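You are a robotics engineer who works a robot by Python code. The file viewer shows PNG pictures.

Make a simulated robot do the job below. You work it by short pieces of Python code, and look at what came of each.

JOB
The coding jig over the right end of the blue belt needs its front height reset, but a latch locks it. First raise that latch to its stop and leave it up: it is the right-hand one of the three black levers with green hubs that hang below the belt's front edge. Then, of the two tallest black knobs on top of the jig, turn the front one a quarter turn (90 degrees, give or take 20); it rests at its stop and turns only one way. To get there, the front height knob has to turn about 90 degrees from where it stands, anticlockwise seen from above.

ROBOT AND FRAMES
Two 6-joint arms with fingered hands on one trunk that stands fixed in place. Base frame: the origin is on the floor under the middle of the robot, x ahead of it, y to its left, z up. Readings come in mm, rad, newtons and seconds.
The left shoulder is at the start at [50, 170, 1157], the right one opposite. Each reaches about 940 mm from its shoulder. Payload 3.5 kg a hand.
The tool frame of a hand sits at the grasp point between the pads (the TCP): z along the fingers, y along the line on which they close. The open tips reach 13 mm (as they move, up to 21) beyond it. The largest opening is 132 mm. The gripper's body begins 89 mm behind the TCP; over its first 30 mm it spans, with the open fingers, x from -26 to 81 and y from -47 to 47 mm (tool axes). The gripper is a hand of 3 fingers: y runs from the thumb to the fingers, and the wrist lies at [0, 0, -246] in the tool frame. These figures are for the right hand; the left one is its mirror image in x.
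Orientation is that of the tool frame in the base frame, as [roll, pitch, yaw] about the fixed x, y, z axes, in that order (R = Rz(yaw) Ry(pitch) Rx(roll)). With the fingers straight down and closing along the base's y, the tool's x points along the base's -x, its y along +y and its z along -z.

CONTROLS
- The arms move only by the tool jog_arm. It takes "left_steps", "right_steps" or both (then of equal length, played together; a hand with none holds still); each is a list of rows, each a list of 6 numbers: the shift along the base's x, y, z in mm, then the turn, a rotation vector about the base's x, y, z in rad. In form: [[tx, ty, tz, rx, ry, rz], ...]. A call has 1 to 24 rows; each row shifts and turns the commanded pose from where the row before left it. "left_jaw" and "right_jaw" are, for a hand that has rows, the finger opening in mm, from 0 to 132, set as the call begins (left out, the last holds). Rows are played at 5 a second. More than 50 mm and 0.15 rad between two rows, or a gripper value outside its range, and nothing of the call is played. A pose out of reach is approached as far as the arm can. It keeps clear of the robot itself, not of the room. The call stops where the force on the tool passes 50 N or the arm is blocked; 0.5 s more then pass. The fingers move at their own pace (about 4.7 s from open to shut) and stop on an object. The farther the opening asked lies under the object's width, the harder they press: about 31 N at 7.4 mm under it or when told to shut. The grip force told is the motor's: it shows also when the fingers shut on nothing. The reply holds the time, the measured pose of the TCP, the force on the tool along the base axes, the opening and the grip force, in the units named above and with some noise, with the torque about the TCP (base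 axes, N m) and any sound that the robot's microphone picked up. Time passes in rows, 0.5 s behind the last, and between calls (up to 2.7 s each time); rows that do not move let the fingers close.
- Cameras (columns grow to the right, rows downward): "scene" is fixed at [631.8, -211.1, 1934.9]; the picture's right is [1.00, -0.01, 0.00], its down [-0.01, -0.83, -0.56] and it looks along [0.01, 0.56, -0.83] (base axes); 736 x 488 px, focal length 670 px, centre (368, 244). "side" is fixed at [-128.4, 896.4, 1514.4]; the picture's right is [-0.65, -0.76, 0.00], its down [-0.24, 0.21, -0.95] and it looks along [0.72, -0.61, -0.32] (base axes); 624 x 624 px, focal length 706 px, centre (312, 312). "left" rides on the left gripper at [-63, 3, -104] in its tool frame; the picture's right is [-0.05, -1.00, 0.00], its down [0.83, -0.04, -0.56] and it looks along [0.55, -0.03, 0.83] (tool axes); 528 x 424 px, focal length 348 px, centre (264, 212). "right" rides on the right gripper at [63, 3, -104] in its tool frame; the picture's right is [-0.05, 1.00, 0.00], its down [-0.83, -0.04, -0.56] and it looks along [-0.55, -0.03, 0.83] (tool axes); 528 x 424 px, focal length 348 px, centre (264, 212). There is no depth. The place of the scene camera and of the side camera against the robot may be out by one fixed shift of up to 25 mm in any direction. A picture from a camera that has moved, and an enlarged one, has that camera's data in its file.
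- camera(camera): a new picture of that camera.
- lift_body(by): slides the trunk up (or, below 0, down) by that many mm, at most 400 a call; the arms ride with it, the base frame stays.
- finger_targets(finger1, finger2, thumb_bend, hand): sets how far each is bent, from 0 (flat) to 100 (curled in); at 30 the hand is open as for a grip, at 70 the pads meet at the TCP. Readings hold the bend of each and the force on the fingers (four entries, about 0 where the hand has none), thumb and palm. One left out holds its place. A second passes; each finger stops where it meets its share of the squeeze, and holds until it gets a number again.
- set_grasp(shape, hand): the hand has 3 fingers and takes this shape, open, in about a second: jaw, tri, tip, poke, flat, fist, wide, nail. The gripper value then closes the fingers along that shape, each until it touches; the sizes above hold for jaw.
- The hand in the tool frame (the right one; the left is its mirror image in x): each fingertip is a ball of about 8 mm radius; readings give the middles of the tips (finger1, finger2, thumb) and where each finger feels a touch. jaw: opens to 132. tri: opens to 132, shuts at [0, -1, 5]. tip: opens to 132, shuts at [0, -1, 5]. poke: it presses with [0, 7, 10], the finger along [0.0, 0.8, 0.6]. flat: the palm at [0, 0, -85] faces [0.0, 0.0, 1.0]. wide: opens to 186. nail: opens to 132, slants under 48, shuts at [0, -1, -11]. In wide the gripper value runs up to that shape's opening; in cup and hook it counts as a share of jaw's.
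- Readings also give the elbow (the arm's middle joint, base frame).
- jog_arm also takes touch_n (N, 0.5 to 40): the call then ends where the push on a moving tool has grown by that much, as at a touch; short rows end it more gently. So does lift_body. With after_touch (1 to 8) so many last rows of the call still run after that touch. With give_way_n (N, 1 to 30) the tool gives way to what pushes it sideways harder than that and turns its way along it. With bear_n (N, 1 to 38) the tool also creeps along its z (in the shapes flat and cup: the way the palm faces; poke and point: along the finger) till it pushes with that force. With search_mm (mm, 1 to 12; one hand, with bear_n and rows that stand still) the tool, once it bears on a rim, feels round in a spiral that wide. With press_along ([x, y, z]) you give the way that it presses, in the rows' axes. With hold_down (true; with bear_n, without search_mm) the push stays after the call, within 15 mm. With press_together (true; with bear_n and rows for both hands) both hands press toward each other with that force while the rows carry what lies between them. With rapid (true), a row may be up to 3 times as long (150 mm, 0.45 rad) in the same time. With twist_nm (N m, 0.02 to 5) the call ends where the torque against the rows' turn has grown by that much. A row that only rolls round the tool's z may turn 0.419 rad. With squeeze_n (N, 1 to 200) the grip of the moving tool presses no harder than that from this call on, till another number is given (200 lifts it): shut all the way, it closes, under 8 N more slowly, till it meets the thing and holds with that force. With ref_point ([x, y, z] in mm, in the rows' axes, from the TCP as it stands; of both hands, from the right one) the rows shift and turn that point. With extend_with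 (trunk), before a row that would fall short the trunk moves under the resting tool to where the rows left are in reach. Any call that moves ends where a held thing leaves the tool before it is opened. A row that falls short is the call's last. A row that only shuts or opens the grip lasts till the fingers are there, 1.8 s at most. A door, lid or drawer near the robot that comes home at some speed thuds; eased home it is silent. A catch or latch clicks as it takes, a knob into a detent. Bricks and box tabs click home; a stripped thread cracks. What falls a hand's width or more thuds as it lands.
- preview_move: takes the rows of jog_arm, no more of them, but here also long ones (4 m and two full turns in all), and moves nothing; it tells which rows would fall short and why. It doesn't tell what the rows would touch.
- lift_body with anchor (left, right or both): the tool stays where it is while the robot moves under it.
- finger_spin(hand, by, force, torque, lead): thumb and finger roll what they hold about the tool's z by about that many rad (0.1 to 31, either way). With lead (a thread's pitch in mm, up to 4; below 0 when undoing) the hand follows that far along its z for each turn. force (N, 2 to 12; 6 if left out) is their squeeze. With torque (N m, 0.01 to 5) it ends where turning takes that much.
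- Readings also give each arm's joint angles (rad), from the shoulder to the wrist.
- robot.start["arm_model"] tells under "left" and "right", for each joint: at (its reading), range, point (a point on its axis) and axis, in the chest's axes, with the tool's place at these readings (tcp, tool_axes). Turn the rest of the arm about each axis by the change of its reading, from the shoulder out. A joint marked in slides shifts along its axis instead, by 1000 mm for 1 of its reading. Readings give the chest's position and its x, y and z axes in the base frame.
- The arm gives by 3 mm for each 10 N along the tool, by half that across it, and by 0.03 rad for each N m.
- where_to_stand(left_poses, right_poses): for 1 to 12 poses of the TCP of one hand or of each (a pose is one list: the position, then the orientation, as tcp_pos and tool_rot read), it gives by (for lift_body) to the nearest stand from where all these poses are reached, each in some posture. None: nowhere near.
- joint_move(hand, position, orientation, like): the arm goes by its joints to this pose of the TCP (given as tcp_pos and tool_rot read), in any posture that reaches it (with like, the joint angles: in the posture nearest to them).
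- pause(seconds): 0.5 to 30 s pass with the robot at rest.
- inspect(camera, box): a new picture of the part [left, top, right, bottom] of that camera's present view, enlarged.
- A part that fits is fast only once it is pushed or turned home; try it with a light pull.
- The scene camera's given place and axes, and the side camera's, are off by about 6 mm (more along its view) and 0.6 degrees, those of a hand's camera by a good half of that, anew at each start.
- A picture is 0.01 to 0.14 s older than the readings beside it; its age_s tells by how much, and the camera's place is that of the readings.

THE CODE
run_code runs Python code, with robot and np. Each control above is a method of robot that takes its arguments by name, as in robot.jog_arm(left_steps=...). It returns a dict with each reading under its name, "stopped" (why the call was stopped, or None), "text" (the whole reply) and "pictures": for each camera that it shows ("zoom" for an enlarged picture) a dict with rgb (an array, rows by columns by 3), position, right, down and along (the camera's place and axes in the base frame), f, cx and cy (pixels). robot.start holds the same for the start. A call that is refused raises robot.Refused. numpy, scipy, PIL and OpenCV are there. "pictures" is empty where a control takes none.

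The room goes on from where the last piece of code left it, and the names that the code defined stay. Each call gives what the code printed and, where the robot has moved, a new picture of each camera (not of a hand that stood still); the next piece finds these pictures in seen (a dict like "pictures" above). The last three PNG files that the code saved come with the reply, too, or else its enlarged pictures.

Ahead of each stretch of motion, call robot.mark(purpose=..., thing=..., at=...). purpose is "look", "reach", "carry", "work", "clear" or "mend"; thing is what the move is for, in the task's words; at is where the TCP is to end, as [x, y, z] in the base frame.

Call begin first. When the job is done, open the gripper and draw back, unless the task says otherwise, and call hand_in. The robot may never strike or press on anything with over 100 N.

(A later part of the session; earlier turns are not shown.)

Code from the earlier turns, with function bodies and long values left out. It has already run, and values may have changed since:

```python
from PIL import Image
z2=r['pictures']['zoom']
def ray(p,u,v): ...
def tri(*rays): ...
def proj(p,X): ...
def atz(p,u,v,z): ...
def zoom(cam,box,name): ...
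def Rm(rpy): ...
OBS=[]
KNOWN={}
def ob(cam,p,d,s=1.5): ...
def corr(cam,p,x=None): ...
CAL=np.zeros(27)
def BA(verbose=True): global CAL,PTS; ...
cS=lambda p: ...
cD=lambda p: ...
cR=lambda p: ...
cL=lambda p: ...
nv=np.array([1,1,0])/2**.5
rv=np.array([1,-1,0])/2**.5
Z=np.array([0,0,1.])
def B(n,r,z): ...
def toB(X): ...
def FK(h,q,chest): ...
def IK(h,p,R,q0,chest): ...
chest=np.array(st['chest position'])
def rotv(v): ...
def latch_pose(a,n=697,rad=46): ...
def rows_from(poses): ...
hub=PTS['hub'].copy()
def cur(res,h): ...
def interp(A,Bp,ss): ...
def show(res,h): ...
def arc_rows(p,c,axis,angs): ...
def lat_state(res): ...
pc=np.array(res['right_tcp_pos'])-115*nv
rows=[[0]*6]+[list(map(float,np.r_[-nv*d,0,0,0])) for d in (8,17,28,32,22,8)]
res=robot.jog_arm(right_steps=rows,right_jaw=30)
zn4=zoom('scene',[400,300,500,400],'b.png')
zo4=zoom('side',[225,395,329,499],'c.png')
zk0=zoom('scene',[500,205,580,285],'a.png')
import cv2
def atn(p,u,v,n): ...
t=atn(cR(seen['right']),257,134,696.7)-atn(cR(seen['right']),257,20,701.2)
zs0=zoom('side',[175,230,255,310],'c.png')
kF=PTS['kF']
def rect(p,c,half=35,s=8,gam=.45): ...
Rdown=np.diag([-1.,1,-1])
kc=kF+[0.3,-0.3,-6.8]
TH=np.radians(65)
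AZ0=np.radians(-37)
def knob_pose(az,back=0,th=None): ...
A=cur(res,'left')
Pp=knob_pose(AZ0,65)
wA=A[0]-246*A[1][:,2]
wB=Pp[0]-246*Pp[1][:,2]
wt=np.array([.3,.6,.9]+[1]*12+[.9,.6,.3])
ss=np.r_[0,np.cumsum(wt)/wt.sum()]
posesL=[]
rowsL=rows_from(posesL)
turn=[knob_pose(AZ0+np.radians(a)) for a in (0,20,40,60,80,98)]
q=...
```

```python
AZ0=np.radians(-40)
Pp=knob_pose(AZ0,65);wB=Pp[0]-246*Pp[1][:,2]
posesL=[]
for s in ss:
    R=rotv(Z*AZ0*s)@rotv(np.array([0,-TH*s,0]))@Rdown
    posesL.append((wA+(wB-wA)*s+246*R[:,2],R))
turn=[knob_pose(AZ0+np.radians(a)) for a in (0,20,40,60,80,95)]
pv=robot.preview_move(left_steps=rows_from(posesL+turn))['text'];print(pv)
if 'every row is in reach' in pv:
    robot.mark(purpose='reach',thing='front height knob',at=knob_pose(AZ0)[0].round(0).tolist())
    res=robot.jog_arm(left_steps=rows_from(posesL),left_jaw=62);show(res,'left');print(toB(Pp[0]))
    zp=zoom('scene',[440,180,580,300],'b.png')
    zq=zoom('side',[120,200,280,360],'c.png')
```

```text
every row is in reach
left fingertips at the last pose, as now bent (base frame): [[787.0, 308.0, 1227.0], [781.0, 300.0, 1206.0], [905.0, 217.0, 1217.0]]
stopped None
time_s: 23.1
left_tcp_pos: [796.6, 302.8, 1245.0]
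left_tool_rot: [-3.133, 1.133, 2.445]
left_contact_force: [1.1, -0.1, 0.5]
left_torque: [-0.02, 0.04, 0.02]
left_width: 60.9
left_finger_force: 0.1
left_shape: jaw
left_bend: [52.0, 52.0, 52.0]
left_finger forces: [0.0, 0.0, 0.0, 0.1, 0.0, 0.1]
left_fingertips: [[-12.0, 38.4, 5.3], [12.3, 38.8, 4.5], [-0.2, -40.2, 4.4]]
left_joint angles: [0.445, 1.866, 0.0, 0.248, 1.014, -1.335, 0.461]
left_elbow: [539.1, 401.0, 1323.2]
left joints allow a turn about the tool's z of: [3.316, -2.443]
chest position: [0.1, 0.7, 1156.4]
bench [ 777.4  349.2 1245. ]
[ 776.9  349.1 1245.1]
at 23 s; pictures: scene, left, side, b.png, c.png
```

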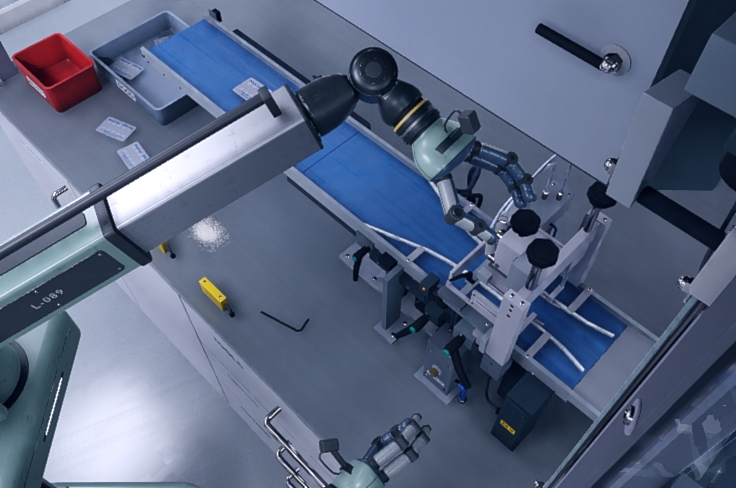

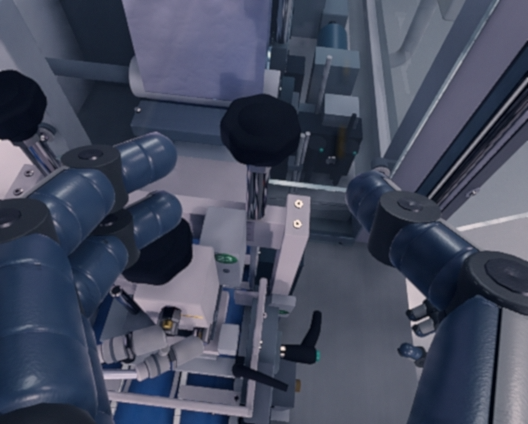

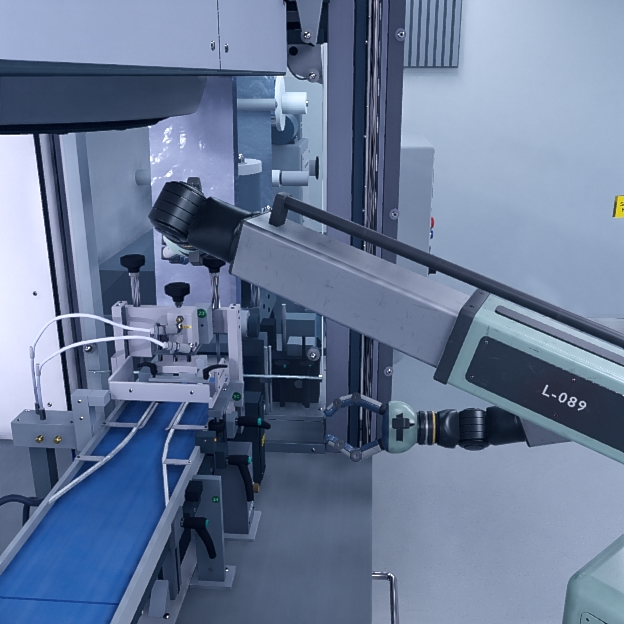

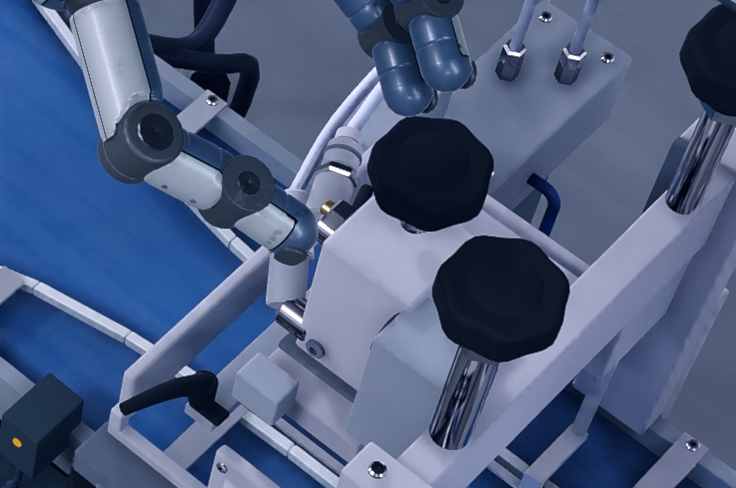

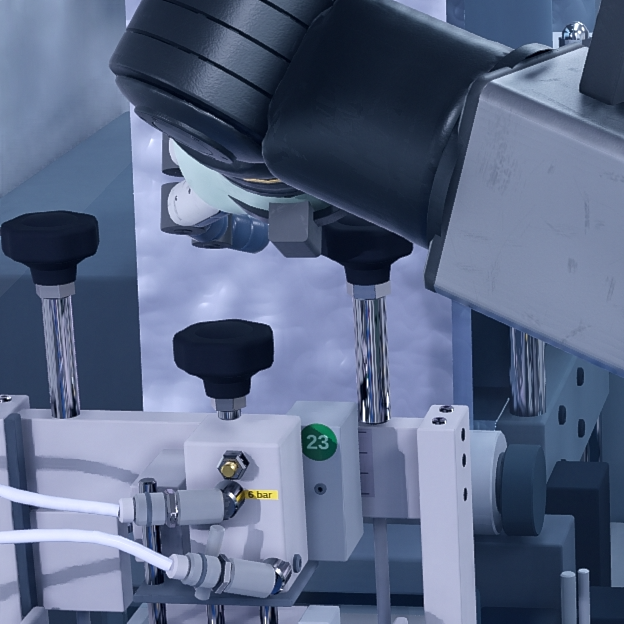

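```python
L2=seen['left'];resL2=res
zr=zoom('left',[190,80,340,240],'a.png')
Image.fromarray((255*(zr['rgb']/255)**.45).astype(np.uint8)).resize((1056,848),Image.BICUBIC).save('a.png')
Image.fromarray((255*(L2['rgb']/255)**.6).astype(np.uint8)).resize((1056,848),Image.BICUBIC).save('b.png')
p,R=cur(res,'left')
for i,t in enumerate(res['left_fingertips']):
    X=p+R@np.array(t);KNOWN['lb%d'%i]=X;print(i,proj(cS(zp),X),proj(cD(zq),X),2*proj(cL(L2),X))
print('kF',2*proj(cL(zr),kF),'hub',2*proj(cL(L2),hub))
print('third',toB(tri(ray(cS(zk0),285,88),ray(cD(zq),224,331))[0]))
Image.fromarray(rect(cL(zr),kF)).save('c.png')
```

```text
0 [446.803  63.109] [250.512 177.021] [281.909 297.538]
1 [405.735  87.366] [248.197 235.281] [297.115 419.88 ]
2 [287.46  225.207] [442.441 204.134] [729.417 382.867]
kF [487.021 180.318] hub [634.043 709.744]
third [ 831.4  355.5 1187.7]
at 23 s; pictures: a.png, b.png, c.png
```

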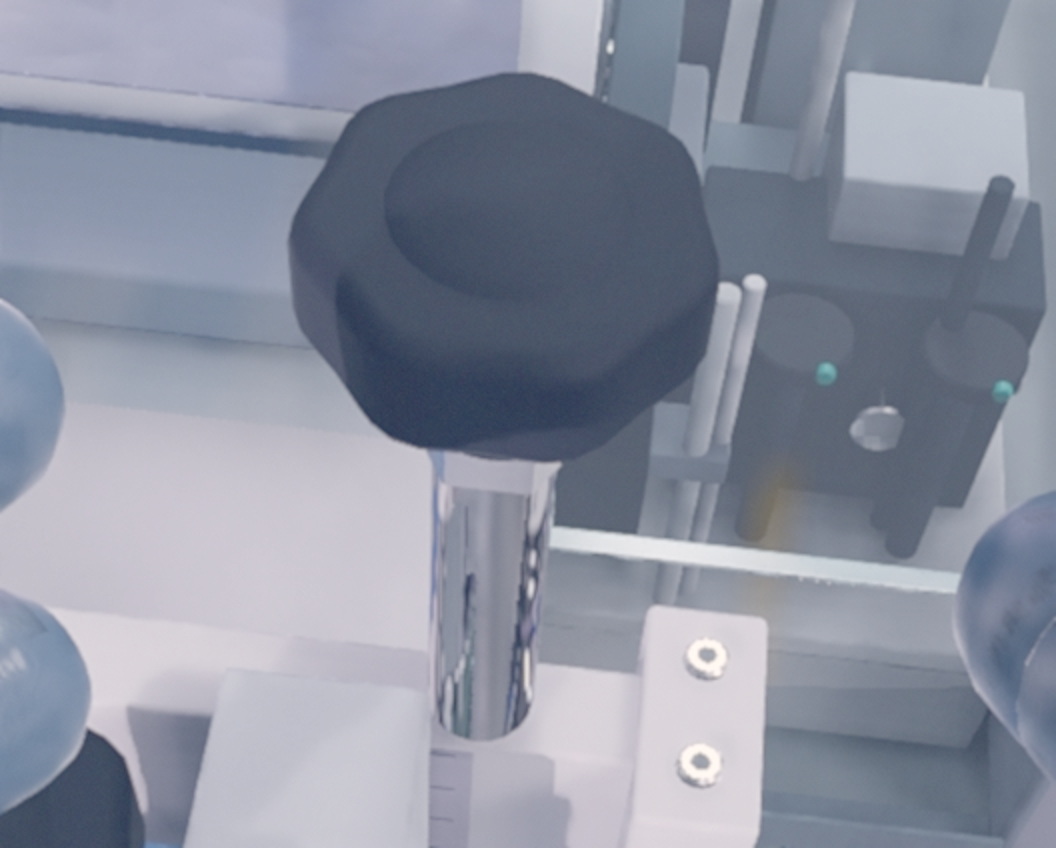

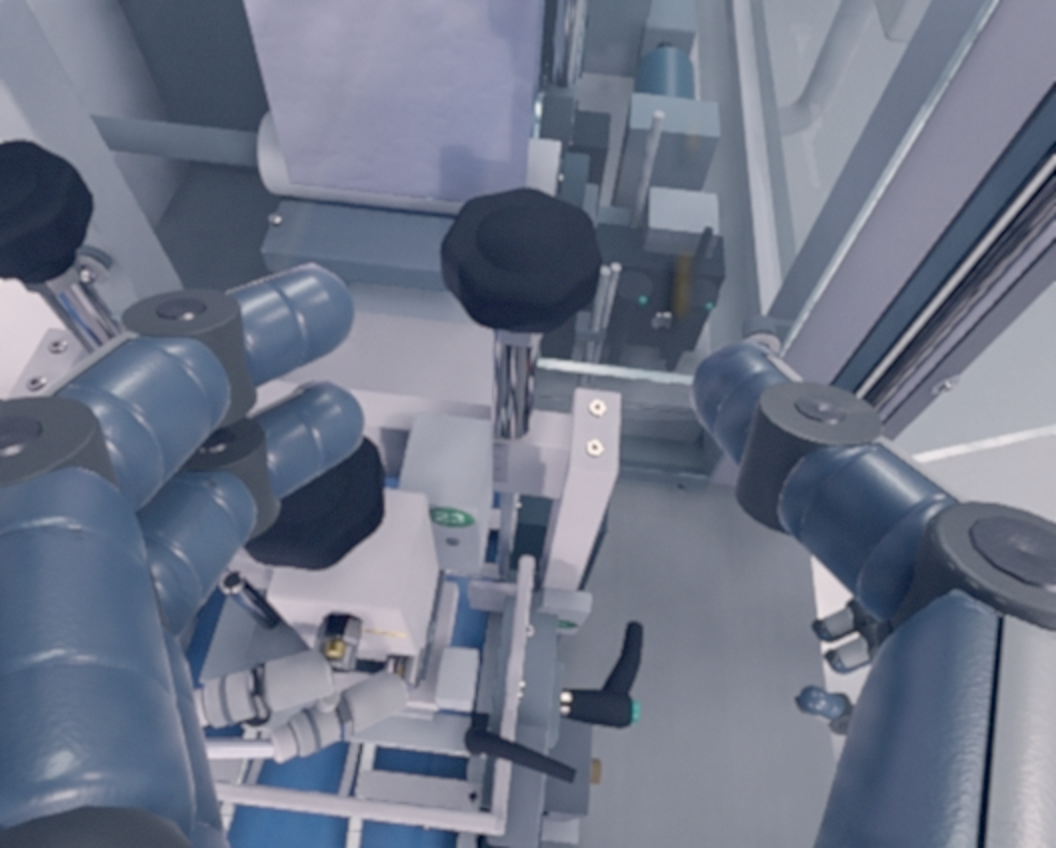

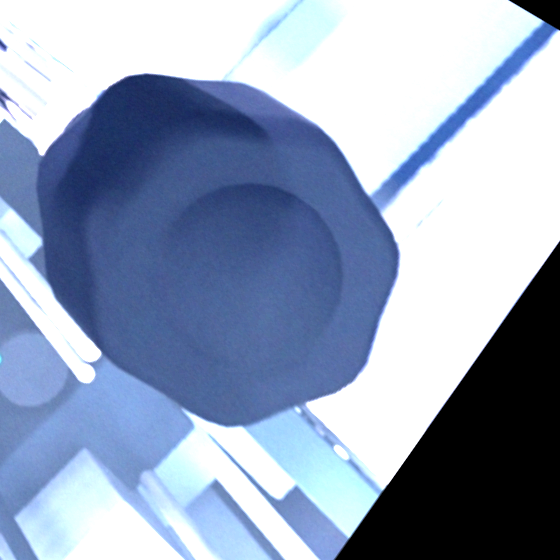

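```python
OBS[:]=[o for o in OBS if o[2]!='kF']
ob('left',L2,{'lb0':(153,155.5),'lb1':(160,212.5),'lb2':(370,194.5)},2)
ob('left',L2,{'hub':(319,355.5)},1)
ob('left',zr,{'kF':(255,104),'ps1':(353.5,329),'ps2':(350,382)},3)
ob('scene',z2,{'ps1':(279,414),'ps2':(252,394)},1.2);ob('side',zq,{'ps1':(446,409),'ps2':(439,421)},1.5)
ob('scene',zk0,{'kF':(392,273)},3);ob('side',zs0,{'kF':(301,204)},3)
ob('scene',zp,{'lb0':(447,66),'lb1':(408,90),'lb2':(292,228)},2.5)
BA(False);print(CAL[:3],CAL[3:].reshape(4,6))
for n in('kF','kB','hub','ps1','ps2'):print(n,PTS[n],toB(PTS[n]))
for o in OBS:
    if o[2] in('kF','lb0','lb1','lb2','ps1'):print(o[0],o[2],proj(corr(o[0],o[1]),{**KNOWN,**PTS}[o[2]])-o[3:5])
Image.fromarray(np.hstack([rect(cL(zr),PTS['kF'],s=6),rect(cS(zk0),PTS['kF'],s=6)])).save('c.png')
```

```text
[-13.736 -10.737  -2.051] [[-0.581 -1.464 -0.278  0.006 -0.005 -0.005]
 [ 1.734  0.694  3.729  0.002  0.002  0.001]
 [-3.137 -0.265 -3.393 -0.001 -0.     0.001]
 [ 5.438  1.253 -4.916 -0.003 -0.011 -0.   ]]
kF [ 844.383  262.861 1222.207] [ 782.9  411.2 1222.2]
kB [ 940.943  361.42  1219.367] [ 920.9  409.8 1219.4]
hub [743.861 248.206 948.168] [701.5 350.5 948.2]
ps1 [ 829.264  235.017 1134.324] [ 752.6  420.2 1134.3]
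ps2 [ 817.247  246.885 1134.215] [ 752.5  403.3 1134.2]
left lb0 [-0.804 -1.281]
left lb1 [-1.363  0.927]
left lb2 [-0.198  0.582]
left kF [ 0.273 -0.683]
left ps1 [ 0.525 -0.119]
scene ps1 [ 0.103 -0.128]
side ps1 [-0.013  0.177]
scene kF [ 0.006 -0.642]
side kF [0.153 0.977]
scene lb0 [ 1.791 -0.239]
scene lb1 [-0.468 -0.181]
scene lb2 [-2.176 -0.157]
at 23 s; pictures: c.png
```

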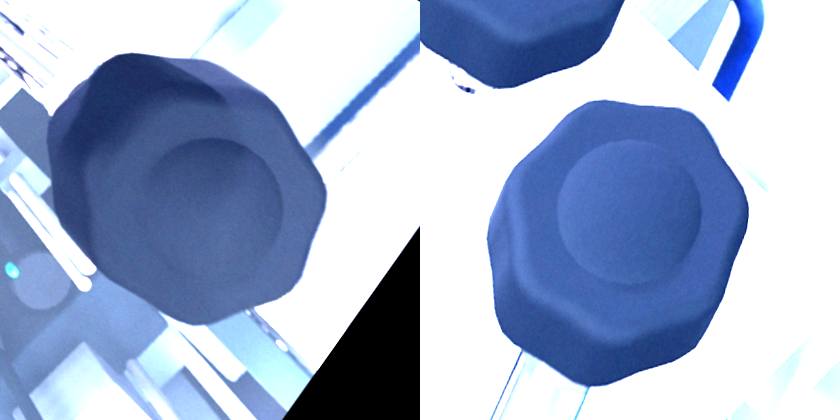

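```python
kF=PTS['kF'].copy();kc=kF+[0,0,-7]
rows=rows_from(interp((0.5*(Pp[0]+cur(res,'left')[0]),Pp[1]),knob_pose(AZ0),[0,.2,.45,.7,.9,1]))
res=robot.jog_arm(left_steps=rows,left_jaw=54);show(res,'left');print(toB(knob_pose(AZ0)[0]))
zp2=zoom('scene',[480,200,600,300],'b.png')
zq2=zoom('side',[160,215,264,319],'c.png')
print(proj(cL(seen['left']),kF))
```

```text
stopped None
time_s: 25.1
left_tcp_pos: [840.9, 265.0, 1217.5]
left_tool_rot: [-3.132, 1.138, 2.448]
left_contact_force: [0.5, -0.2, 0.1]
left_torque: [-0.03, -0.01, 0.02]
left_width: 53.5
left_finger_force: 0.0
left_shape: jaw
left_bend: [54.0, 54.0, 54.0]
left_finger forces: [0.1, 0.1, 0.1, 0.0, 0.1, 0.0]
left_fingertips: [[-11.6, 34.6, 5.4], [12.0, 35.5, 4.9], [-0.4, -35.4, 4.3]]
left_joint angles: [0.367, 1.815, 0.0, 0.264, 0.997, -1.243, 0.459]
left_elbow: [575.6, 375.2, 1297.9]
left joints allow a turn about the tool's z of: [3.316, -2.443]
chest position: [0.1, 0.7, 1156.4]
bench [ 782.   407.2 1217.5]
[ 782.6  407.1 1217.1]
[261.688 118.98 ]
at 25 s; pictures: scene, left, side, b.png, c.png
```

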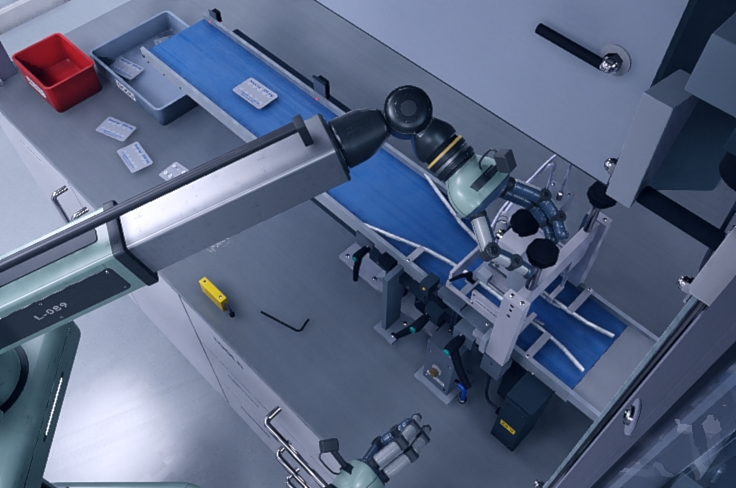

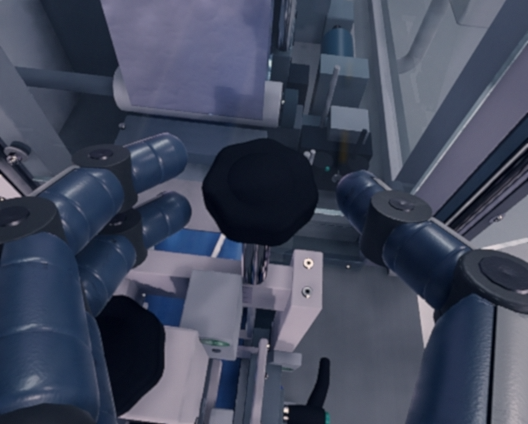

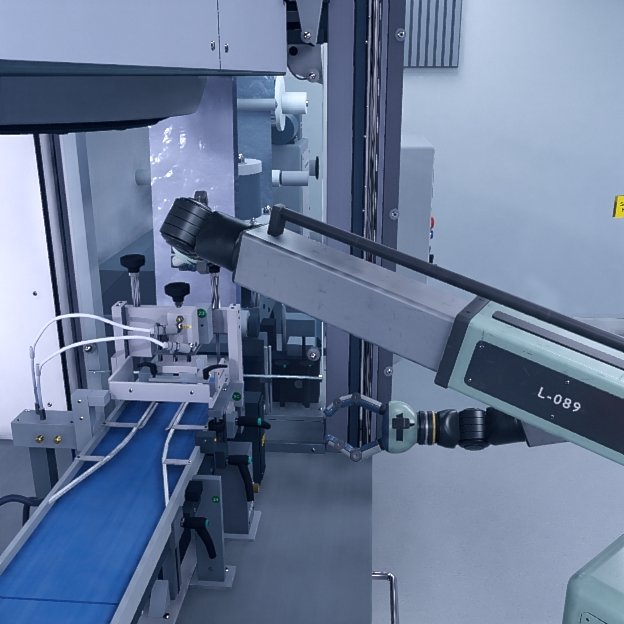

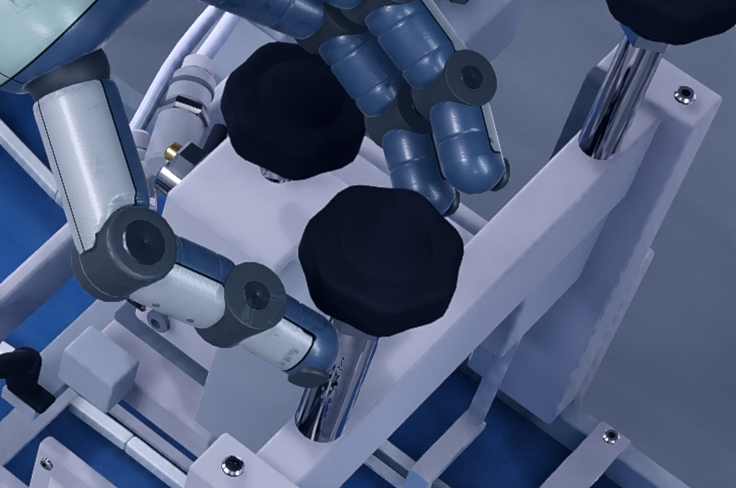

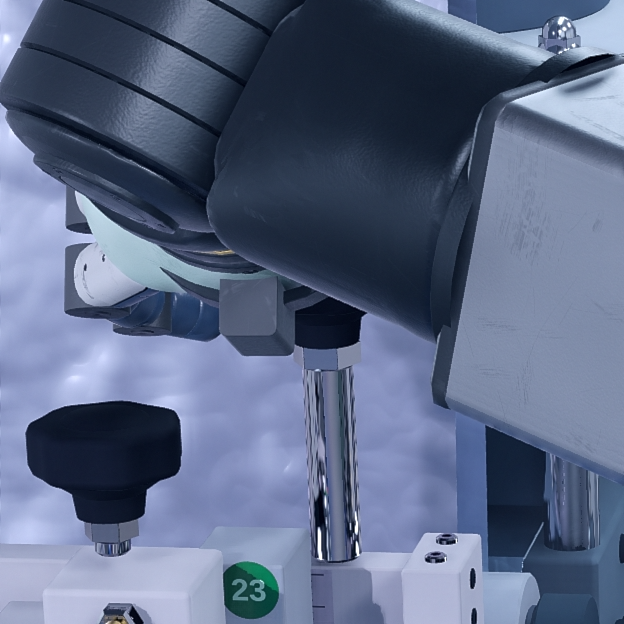

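```python
L3=seen['left'];print(proj(cL(L3),kF))
zr3=zoom('left',[190,120,340,260],'a.png');r_before=rect(cL(zr3),kF,s=6)
robot.mark(purpose='work',thing='front height knob: grip and turn a quarter turn anticlockwise',at=knob_pose(AZ0+np.pi/2)[0].round(0).tolist())
res=robot.jog_arm(left_steps=[[0]*6],left_jaw=0,squeeze_n=20);show(res,'left')
zr4=zoom('left',[190,120,340,260],'a.png')
zp3=zoom('scene',[480,200,600,300],'b.png')
Image.fromarray(np.hstack([r_before,rect(cL(zr4),kF,s=6),rect(cS(zp3),kF,s=6)])).save('a.png')
```

```text
[267.154 179.116]
stopped None
time_s: 26.5
left_tcp_pos: [841.2, 264.7, 1217.4]
left_tool_rot: [-3.134, 1.138, 2.448]
left_contact_force: [1.8, -0.9, 0.1]
left_mean force: [0.53, 0.39, -0.08]
left_torque: [0.05, 0.01, 0.06]
left_width: 35.7
left_finger_force: 20.0
left_shape: jaw
left_bend: [60.0, 59.0, 59.0]
left_finger forces: [8.2, 9.6, 0.1, 0.1, 17.2, 0.0]
left_fingertips: [[-12.0, 25.5, 5.0], [12.5, 25.8, 4.9], [0.4, -25.2, 4.0]]
left_touch: [[-8.2, 21.2, 5.2], [9.3, 21.7, 4.7], [-0.3, -19.5, 3.2]]
left_joint angles: [0.367, 1.815, 0.0, 0.264, 0.997, -1.241, 0.459]
left_elbow: [575.6, 375.2, 1297.9]
left joints allow a turn about the tool's z of: [3.316, -2.443]
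chest position: [0.3, 0.6, 1156.4]
bench [ 782.   407.6 1217.4]
at 27 s; pictures: scene, left, side, b.png, a.png
```

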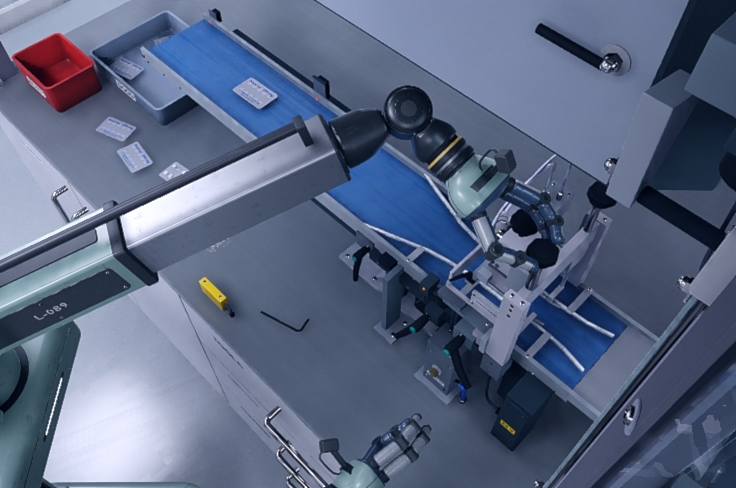

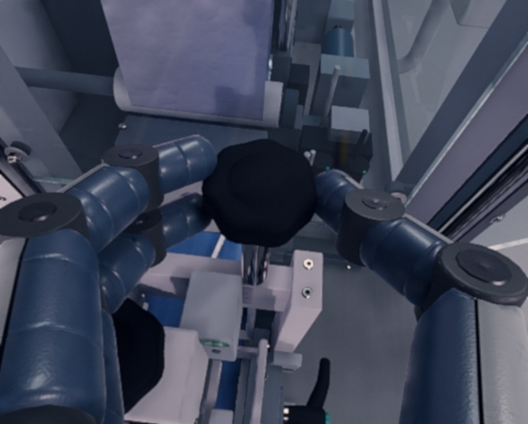

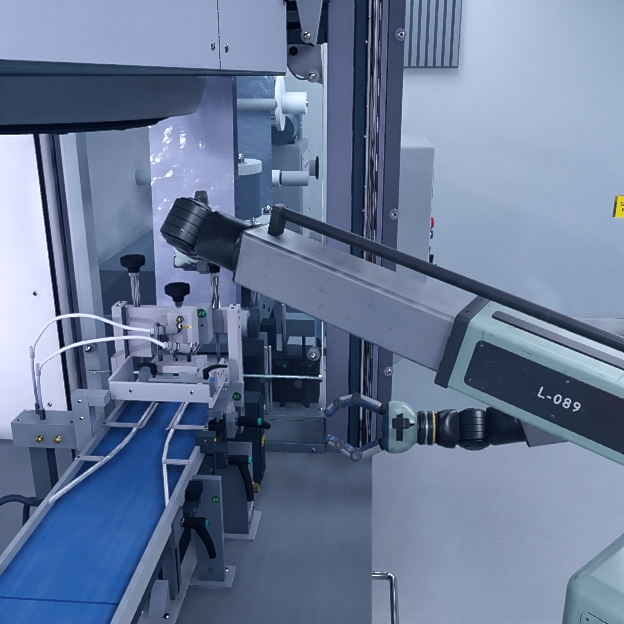

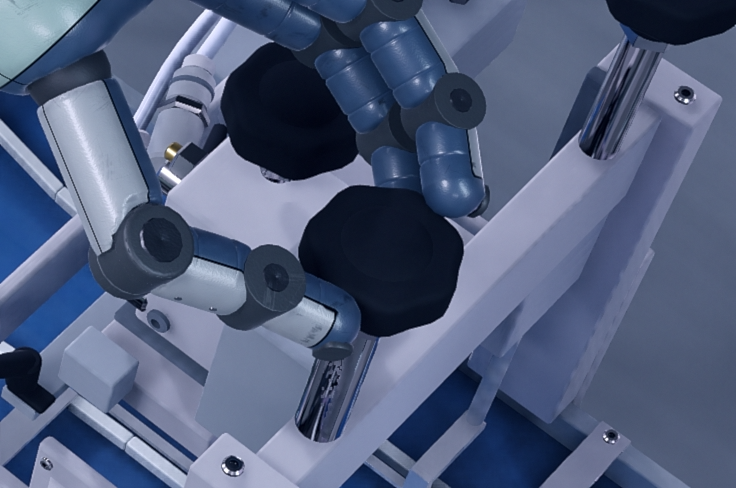

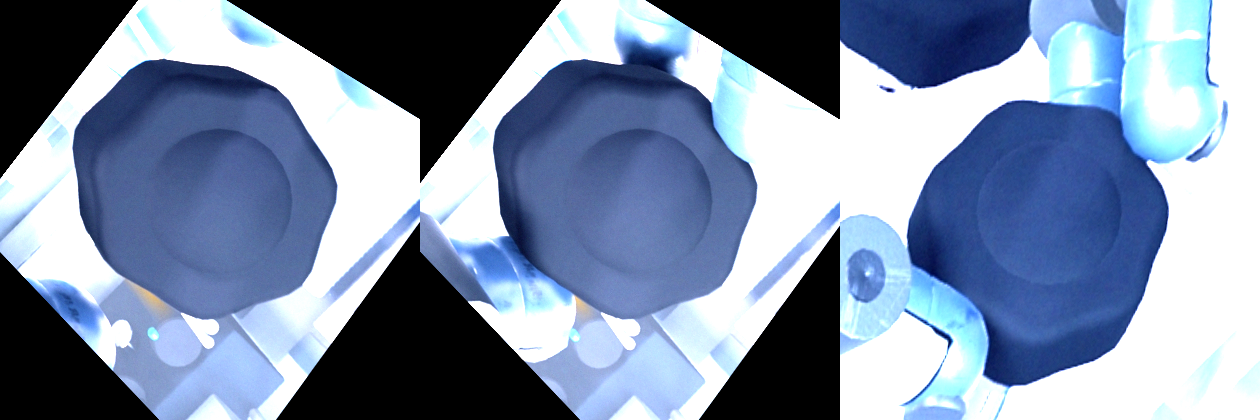

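```python
def knob_state(res):
    p,R=cur(res,'left');az=np.degrees(np.arctan2(R[1,2],R[0,2]))
    F=np.array(res['left_contact_force']);T=np.array(res['left_torque'])
    print('hand turned',round(az+40,1),'torque about axis',(T+np.cross((p-kc)/1000,F))[2].round(3))
ps=[knob_pose(AZ0+np.radians(a)) for a in (0,2,5,8.5,12,15.5,19,22,24)]
res=robot.jog_arm(left_steps=rows_from(ps),twist_nm=0.4);show(res,'left');knob_state(res)
zr5=zoom('left',[190,120,340,260],'a.png')
zp4=zoom('scene',[480,200,600,300],'b.png')
Image.fromarray(np.hstack([rect(cS(zp3),kF,s=6),rect(cL(zr5),kF,s=6),rect(cS(zp4),kF,s=6)])).save('a.png')
```

```text
stopped None
time_s: 28.5
left_tcp_pos: [841.0, 262.7, 1217.6]
left_tool_rot: [3.141, 1.134, 2.858]
left_contact_force: [1.9, -1.0, -0.1]
left_torque: [0.02, -0.06, -0.06]
left_width: 35.4
left_finger_force: 19.9
left_shape: jaw
left_bend: [60.0, 59.0, 59.0]
left_finger forces: [8.4, 9.6, 0.0, 0.0, 17.8, 0.1]
left_fingertips: [[-12.2, 24.5, 4.8], [12.5, 25.8, 4.9], [0.4, -25.2, 4.0]]
left_touch: [[-8.0, 20.8, 4.9], [8.9, 21.5, 6.5], [0.7, -19.5, 2.9]]
left_joint angles: [0.264, 1.843, 0.0, 0.199, 0.654, -0.885, 0.867]
left_elbow: [534.1, 300.3, 1298.0]
left joints allow a turn about the tool's z of: [3.84, -2.094]
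chest position: [0.8, 1.1, 1156.5]
bench [ 780.4  408.9 1217.6]
hand turned 23.8 torque about axis -0.056
at 29 s; pictures: scene, left, side, b.png, a.png
```

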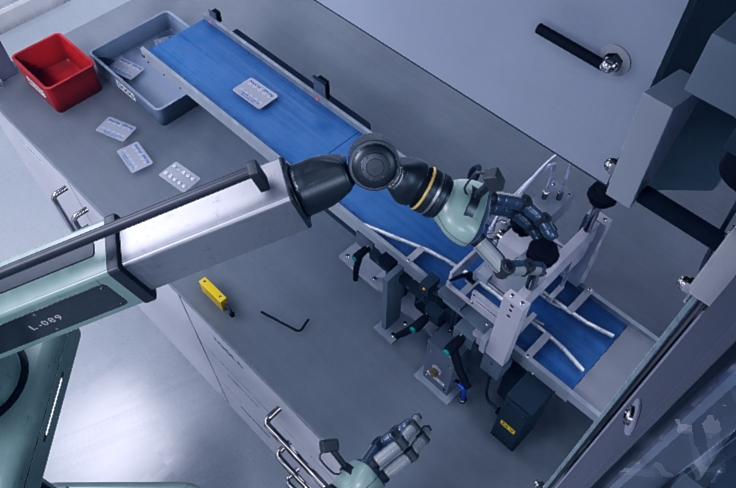

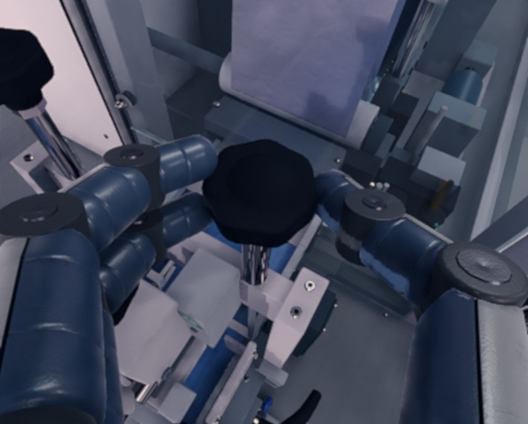

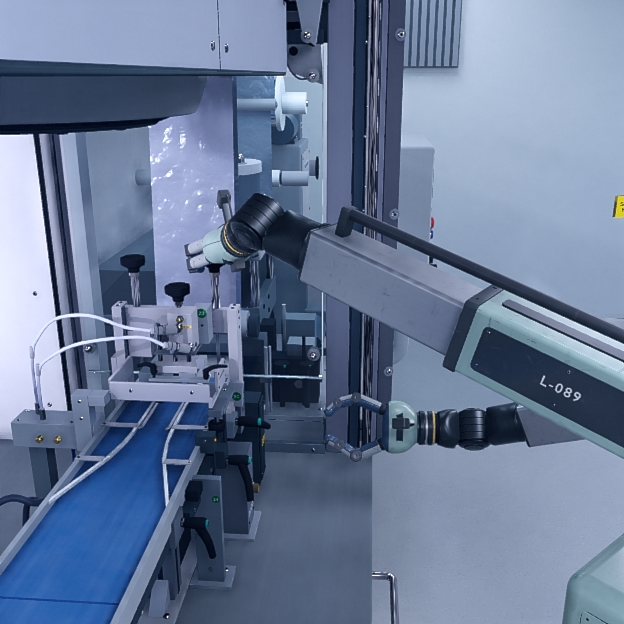

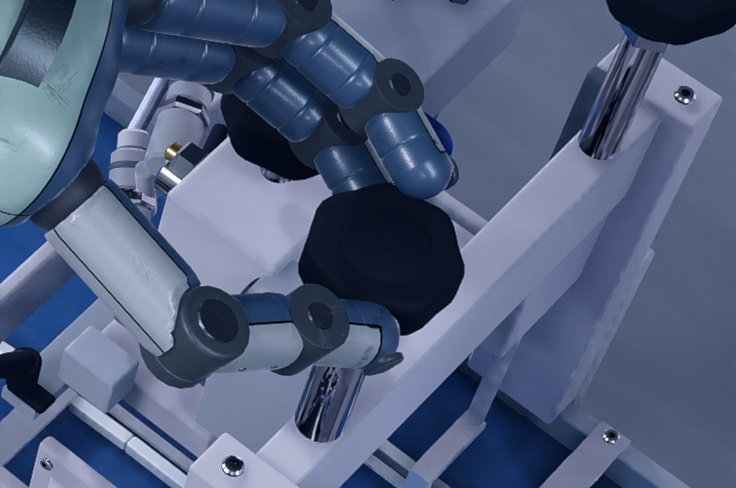

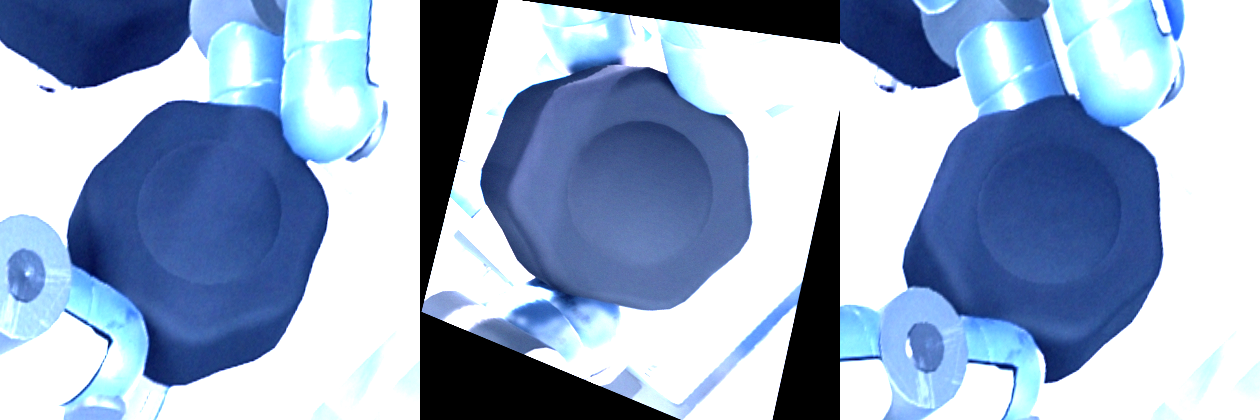

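```python
angs=[24,27]+list(np.linspace(31.5,85.5,13))+[89,91]
ps=[knob_pose(AZ0+np.radians(a)) for a in angs]
res=robot.jog_arm(left_steps=rows_from(ps),twist_nm=0.45);show(res,'left');knob_state(res)
zr6=zoom('left',[190,120,340,260],'a.png')
zp5=zoom('scene',[480,200,600,300],'b.png')
Image.fromarray(np.hstack([(255*(z['rgb']/255)**.5).astype(np.uint8) for z in (zr4,zr6)])).save('a.png')
```

```text
stopped None
time_s: 32.1
left_tcp_pos: [843.5, 258.7, 1218.5]
left_tool_rot: [-3.138, 1.14, -2.251]
left_contact_force: [3.9, -0.6, -0.5]
left_torque: [0.02, 0.03, -0.04]
left_width: 35.0
left_finger_force: 20.5
left_shape: jaw
left_bend: [60.0, 59.0, 59.0]
left_finger forces: [8.7, 9.3, 0.1, 0.0, 19.6, 0.1]
left_fingertips: [[-12.2, 24.5, 4.8], [12.5, 25.8, 4.9], [-0.2, -25.9, 3.9]]
left_touch: [[-7.7, 19.8, 5.3], [8.6, 21.0, 5.8], [0.4, -20.0, 2.2]]
left_joint angles: [-0.131, 1.819, 0.0, 0.257, -0.977, -1.201, 2.658]
left_elbow: [604.4, 95.2, 1298.0]
left joints allow a turn about the tool's z of: [5.585, -0.349]
chest position: [1.2, 0.9, 1156.6]
bench [ 779.4  413.5 1218.5]
hand turned 90.8 torque about axis -0.023
at 32 s; pictures: scene, left, side, b.png, a.png
```

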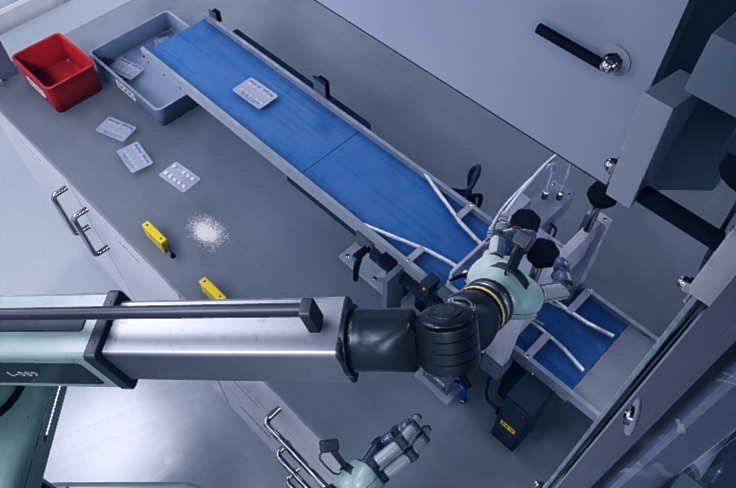

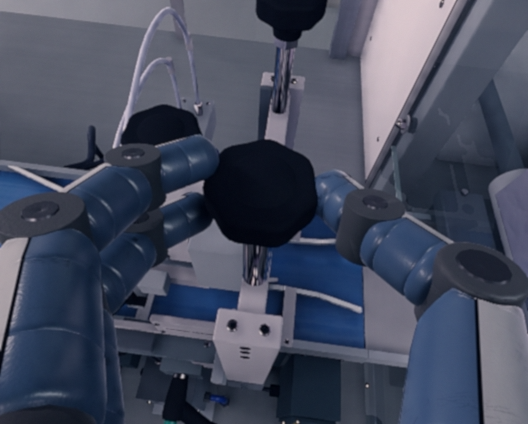

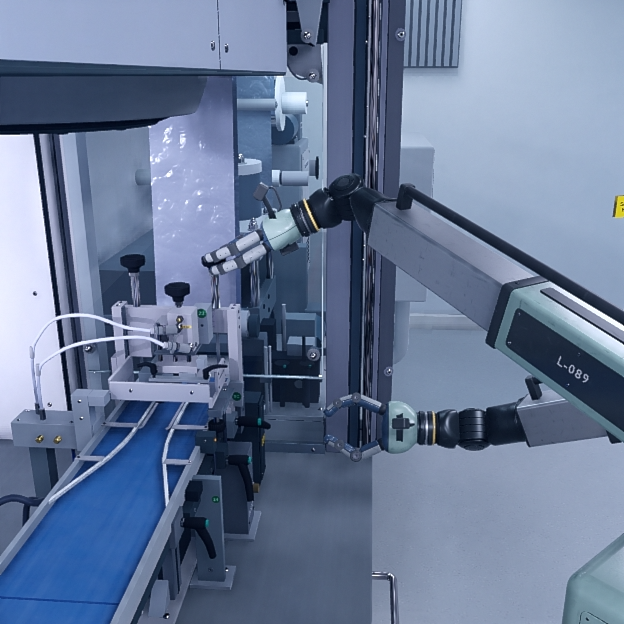

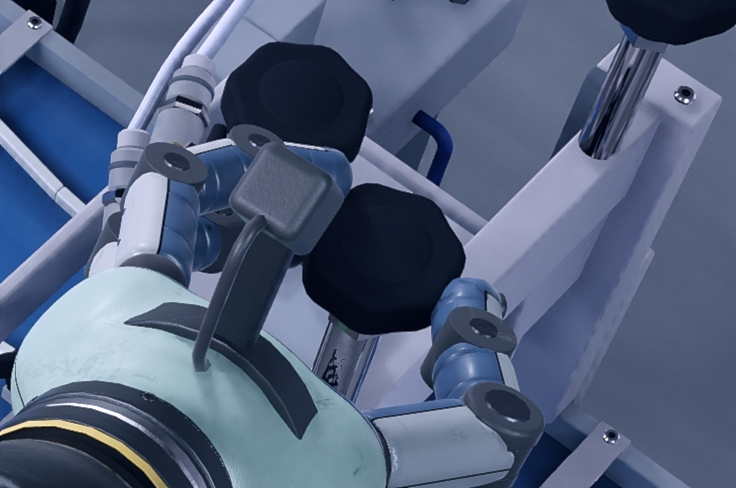

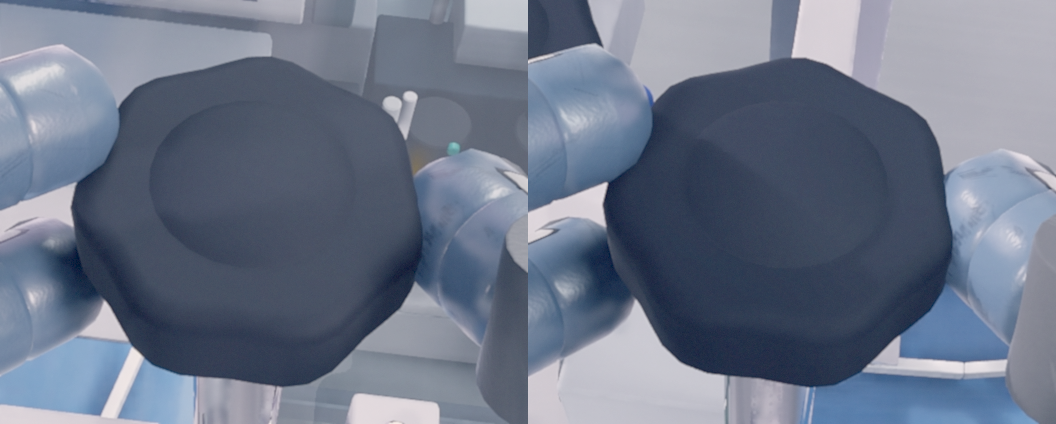

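```python
p,R=cur(res,'left');bk=-R[:,2];hm=np.array([-.9,-.4,.1]);hm/=np.linalg.norm(hm)
steps=[bk*8,bk*17,bk*26,(bk+hm)/2*34,hm*34,hm*24,hm*10]
rows=[[0]*6]+[list(map(float,np.r_[s,0,0,0])) for s in steps]
pv=robot.preview_move(left_steps=rows)['text'];print(pv)
if 'every row is in reach' in pv:
    robot.mark(purpose='clear',thing='front height knob',at=(p+sum(steps)).round(0).tolist())
    res=robot.jog_arm(left_steps=rows,left_jaw=64);show(res,'left')
    zk1=zoom('scene',[500,205,580,285],'a.png')
    zs1=zoom('side',[175,230,255,310],'b.png')
    zo5=zoom('side',[225,395,329,499],'c.png')
    Image.fromarray(np.hstack([rect(cS(zk0),kF),rect(cS(zk1),kF)])).save('a.png')
    Image.fromarray(np.hstack([(255*(z['rgb']/255)**.5).astype(np.uint8) for z in (zs0,zs1)])).save('b.png')
    Image.fromarray(np.hstack([zo4['rgb'],zo5['rgb']])).save('c.png')
```

```text
every row is in reach
left fingertips at the last pose, as now bent (base frame): [[713.0, 199.0, 1264.0], [705.0, 192.0, 1242.0], [748.0, 163.0, 1253.0]]
stopped None
time_s: 35.0
left_tcp_pos: [725.7, 176.3, 1253.2]
left_tool_rot: [-3.136, 1.137, -2.251]
left_contact_force: [0.4, 0.5, -0.7]
left_torque: [-0.01, -0.02, 0.0]
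left_width: 64.1
left_finger_force: 0.0
left_shape: jaw
left_bend: [51.0, 51.0, 50.0]
left_finger forces: [0.0, 0.0, 0.0, 0.1, 0.0, 0.0]
left_fingertips: [[-12.6, 39.6, 4.8], [12.7, 40.3, 4.5], [0.0, -40.9, 3.1]]
left_joint angles: [-0.304, 1.916, 0.0, 0.175, -1.028, -1.395, 2.665]
left_elbow: [493.2, 31.0, 1326.8]
left joints allow a turn about the tool's z of: [5.585, -0.349]
chest position: [0.4, 0.8, 1156.6]
bench [ 637.8  388.5 1253.2]
at 35 s; pictures: scene, left, side, a.png, b.png, c.png
```

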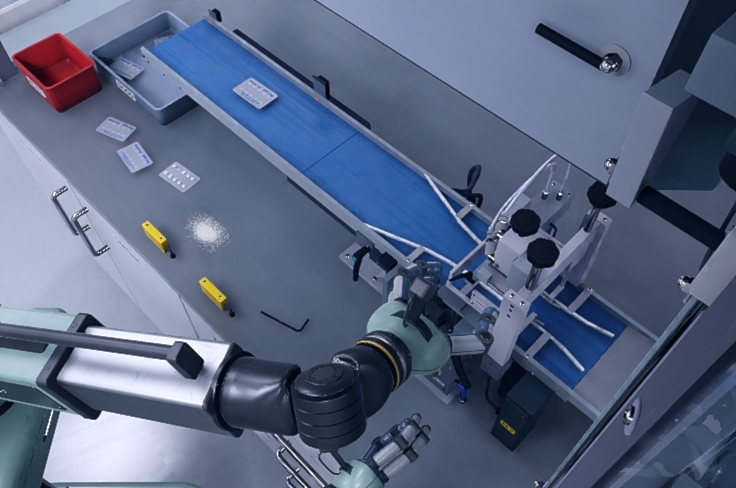

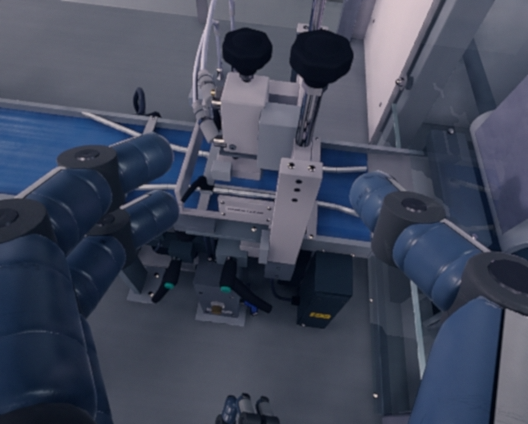

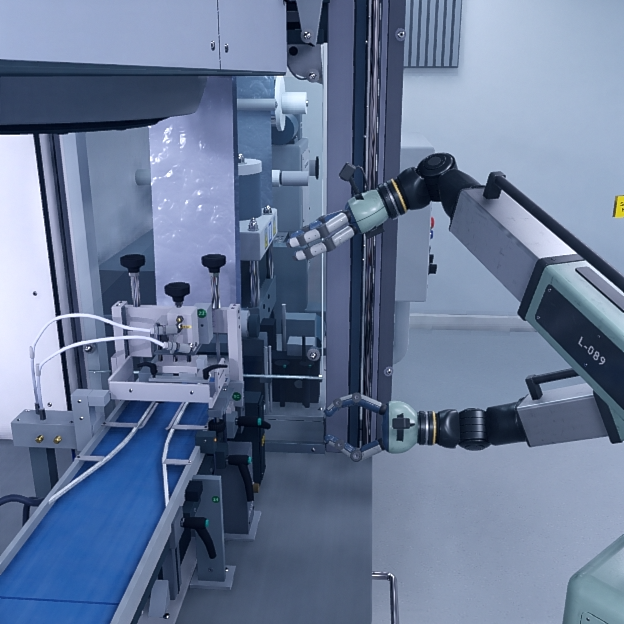

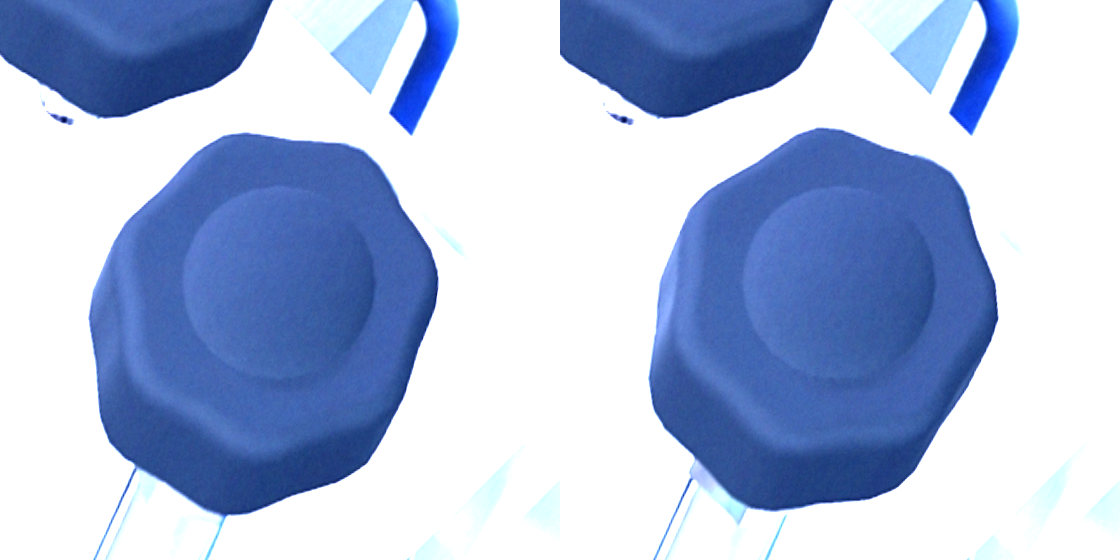

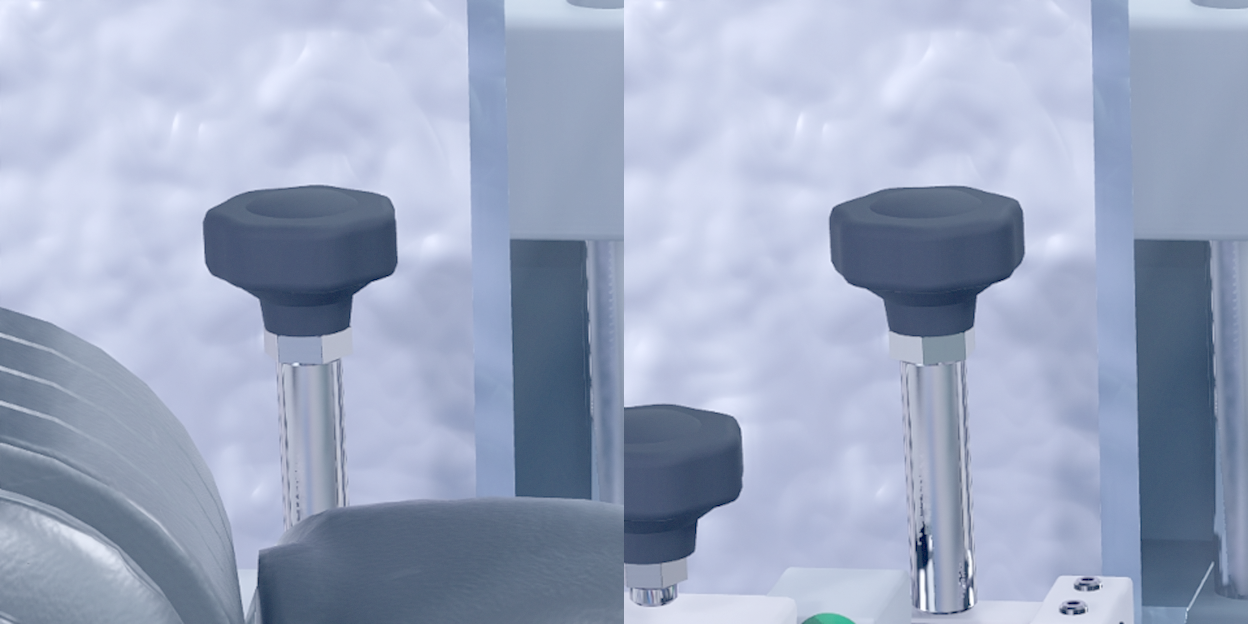

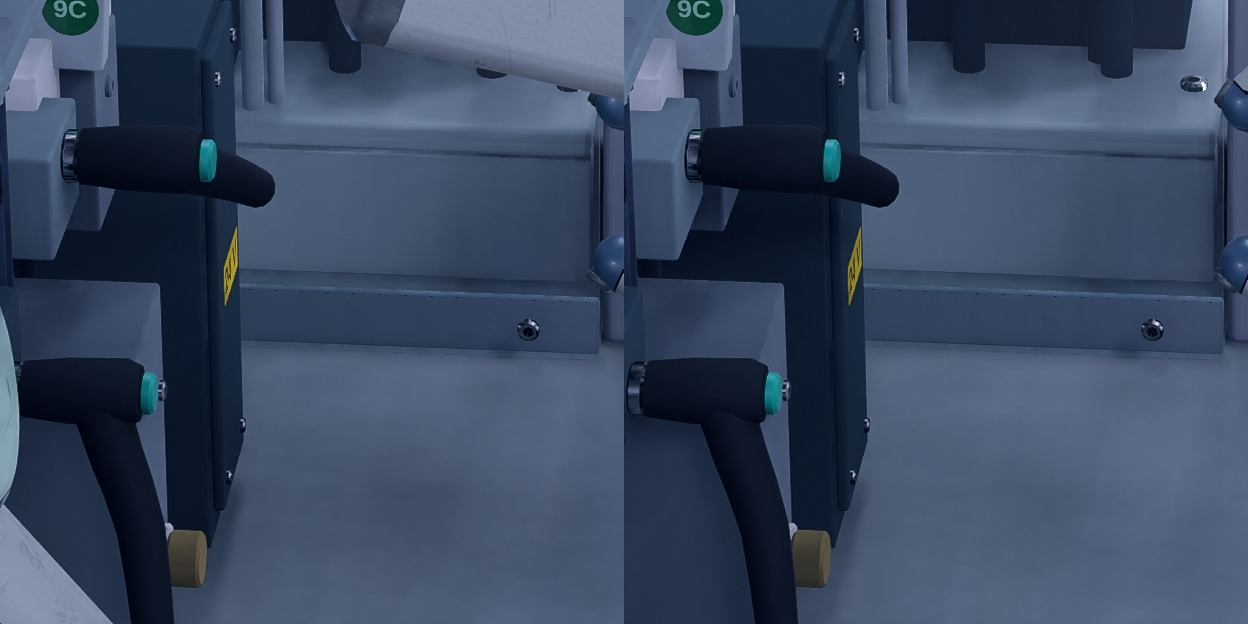

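Request:
hand_in()

```text
Handed in.
```

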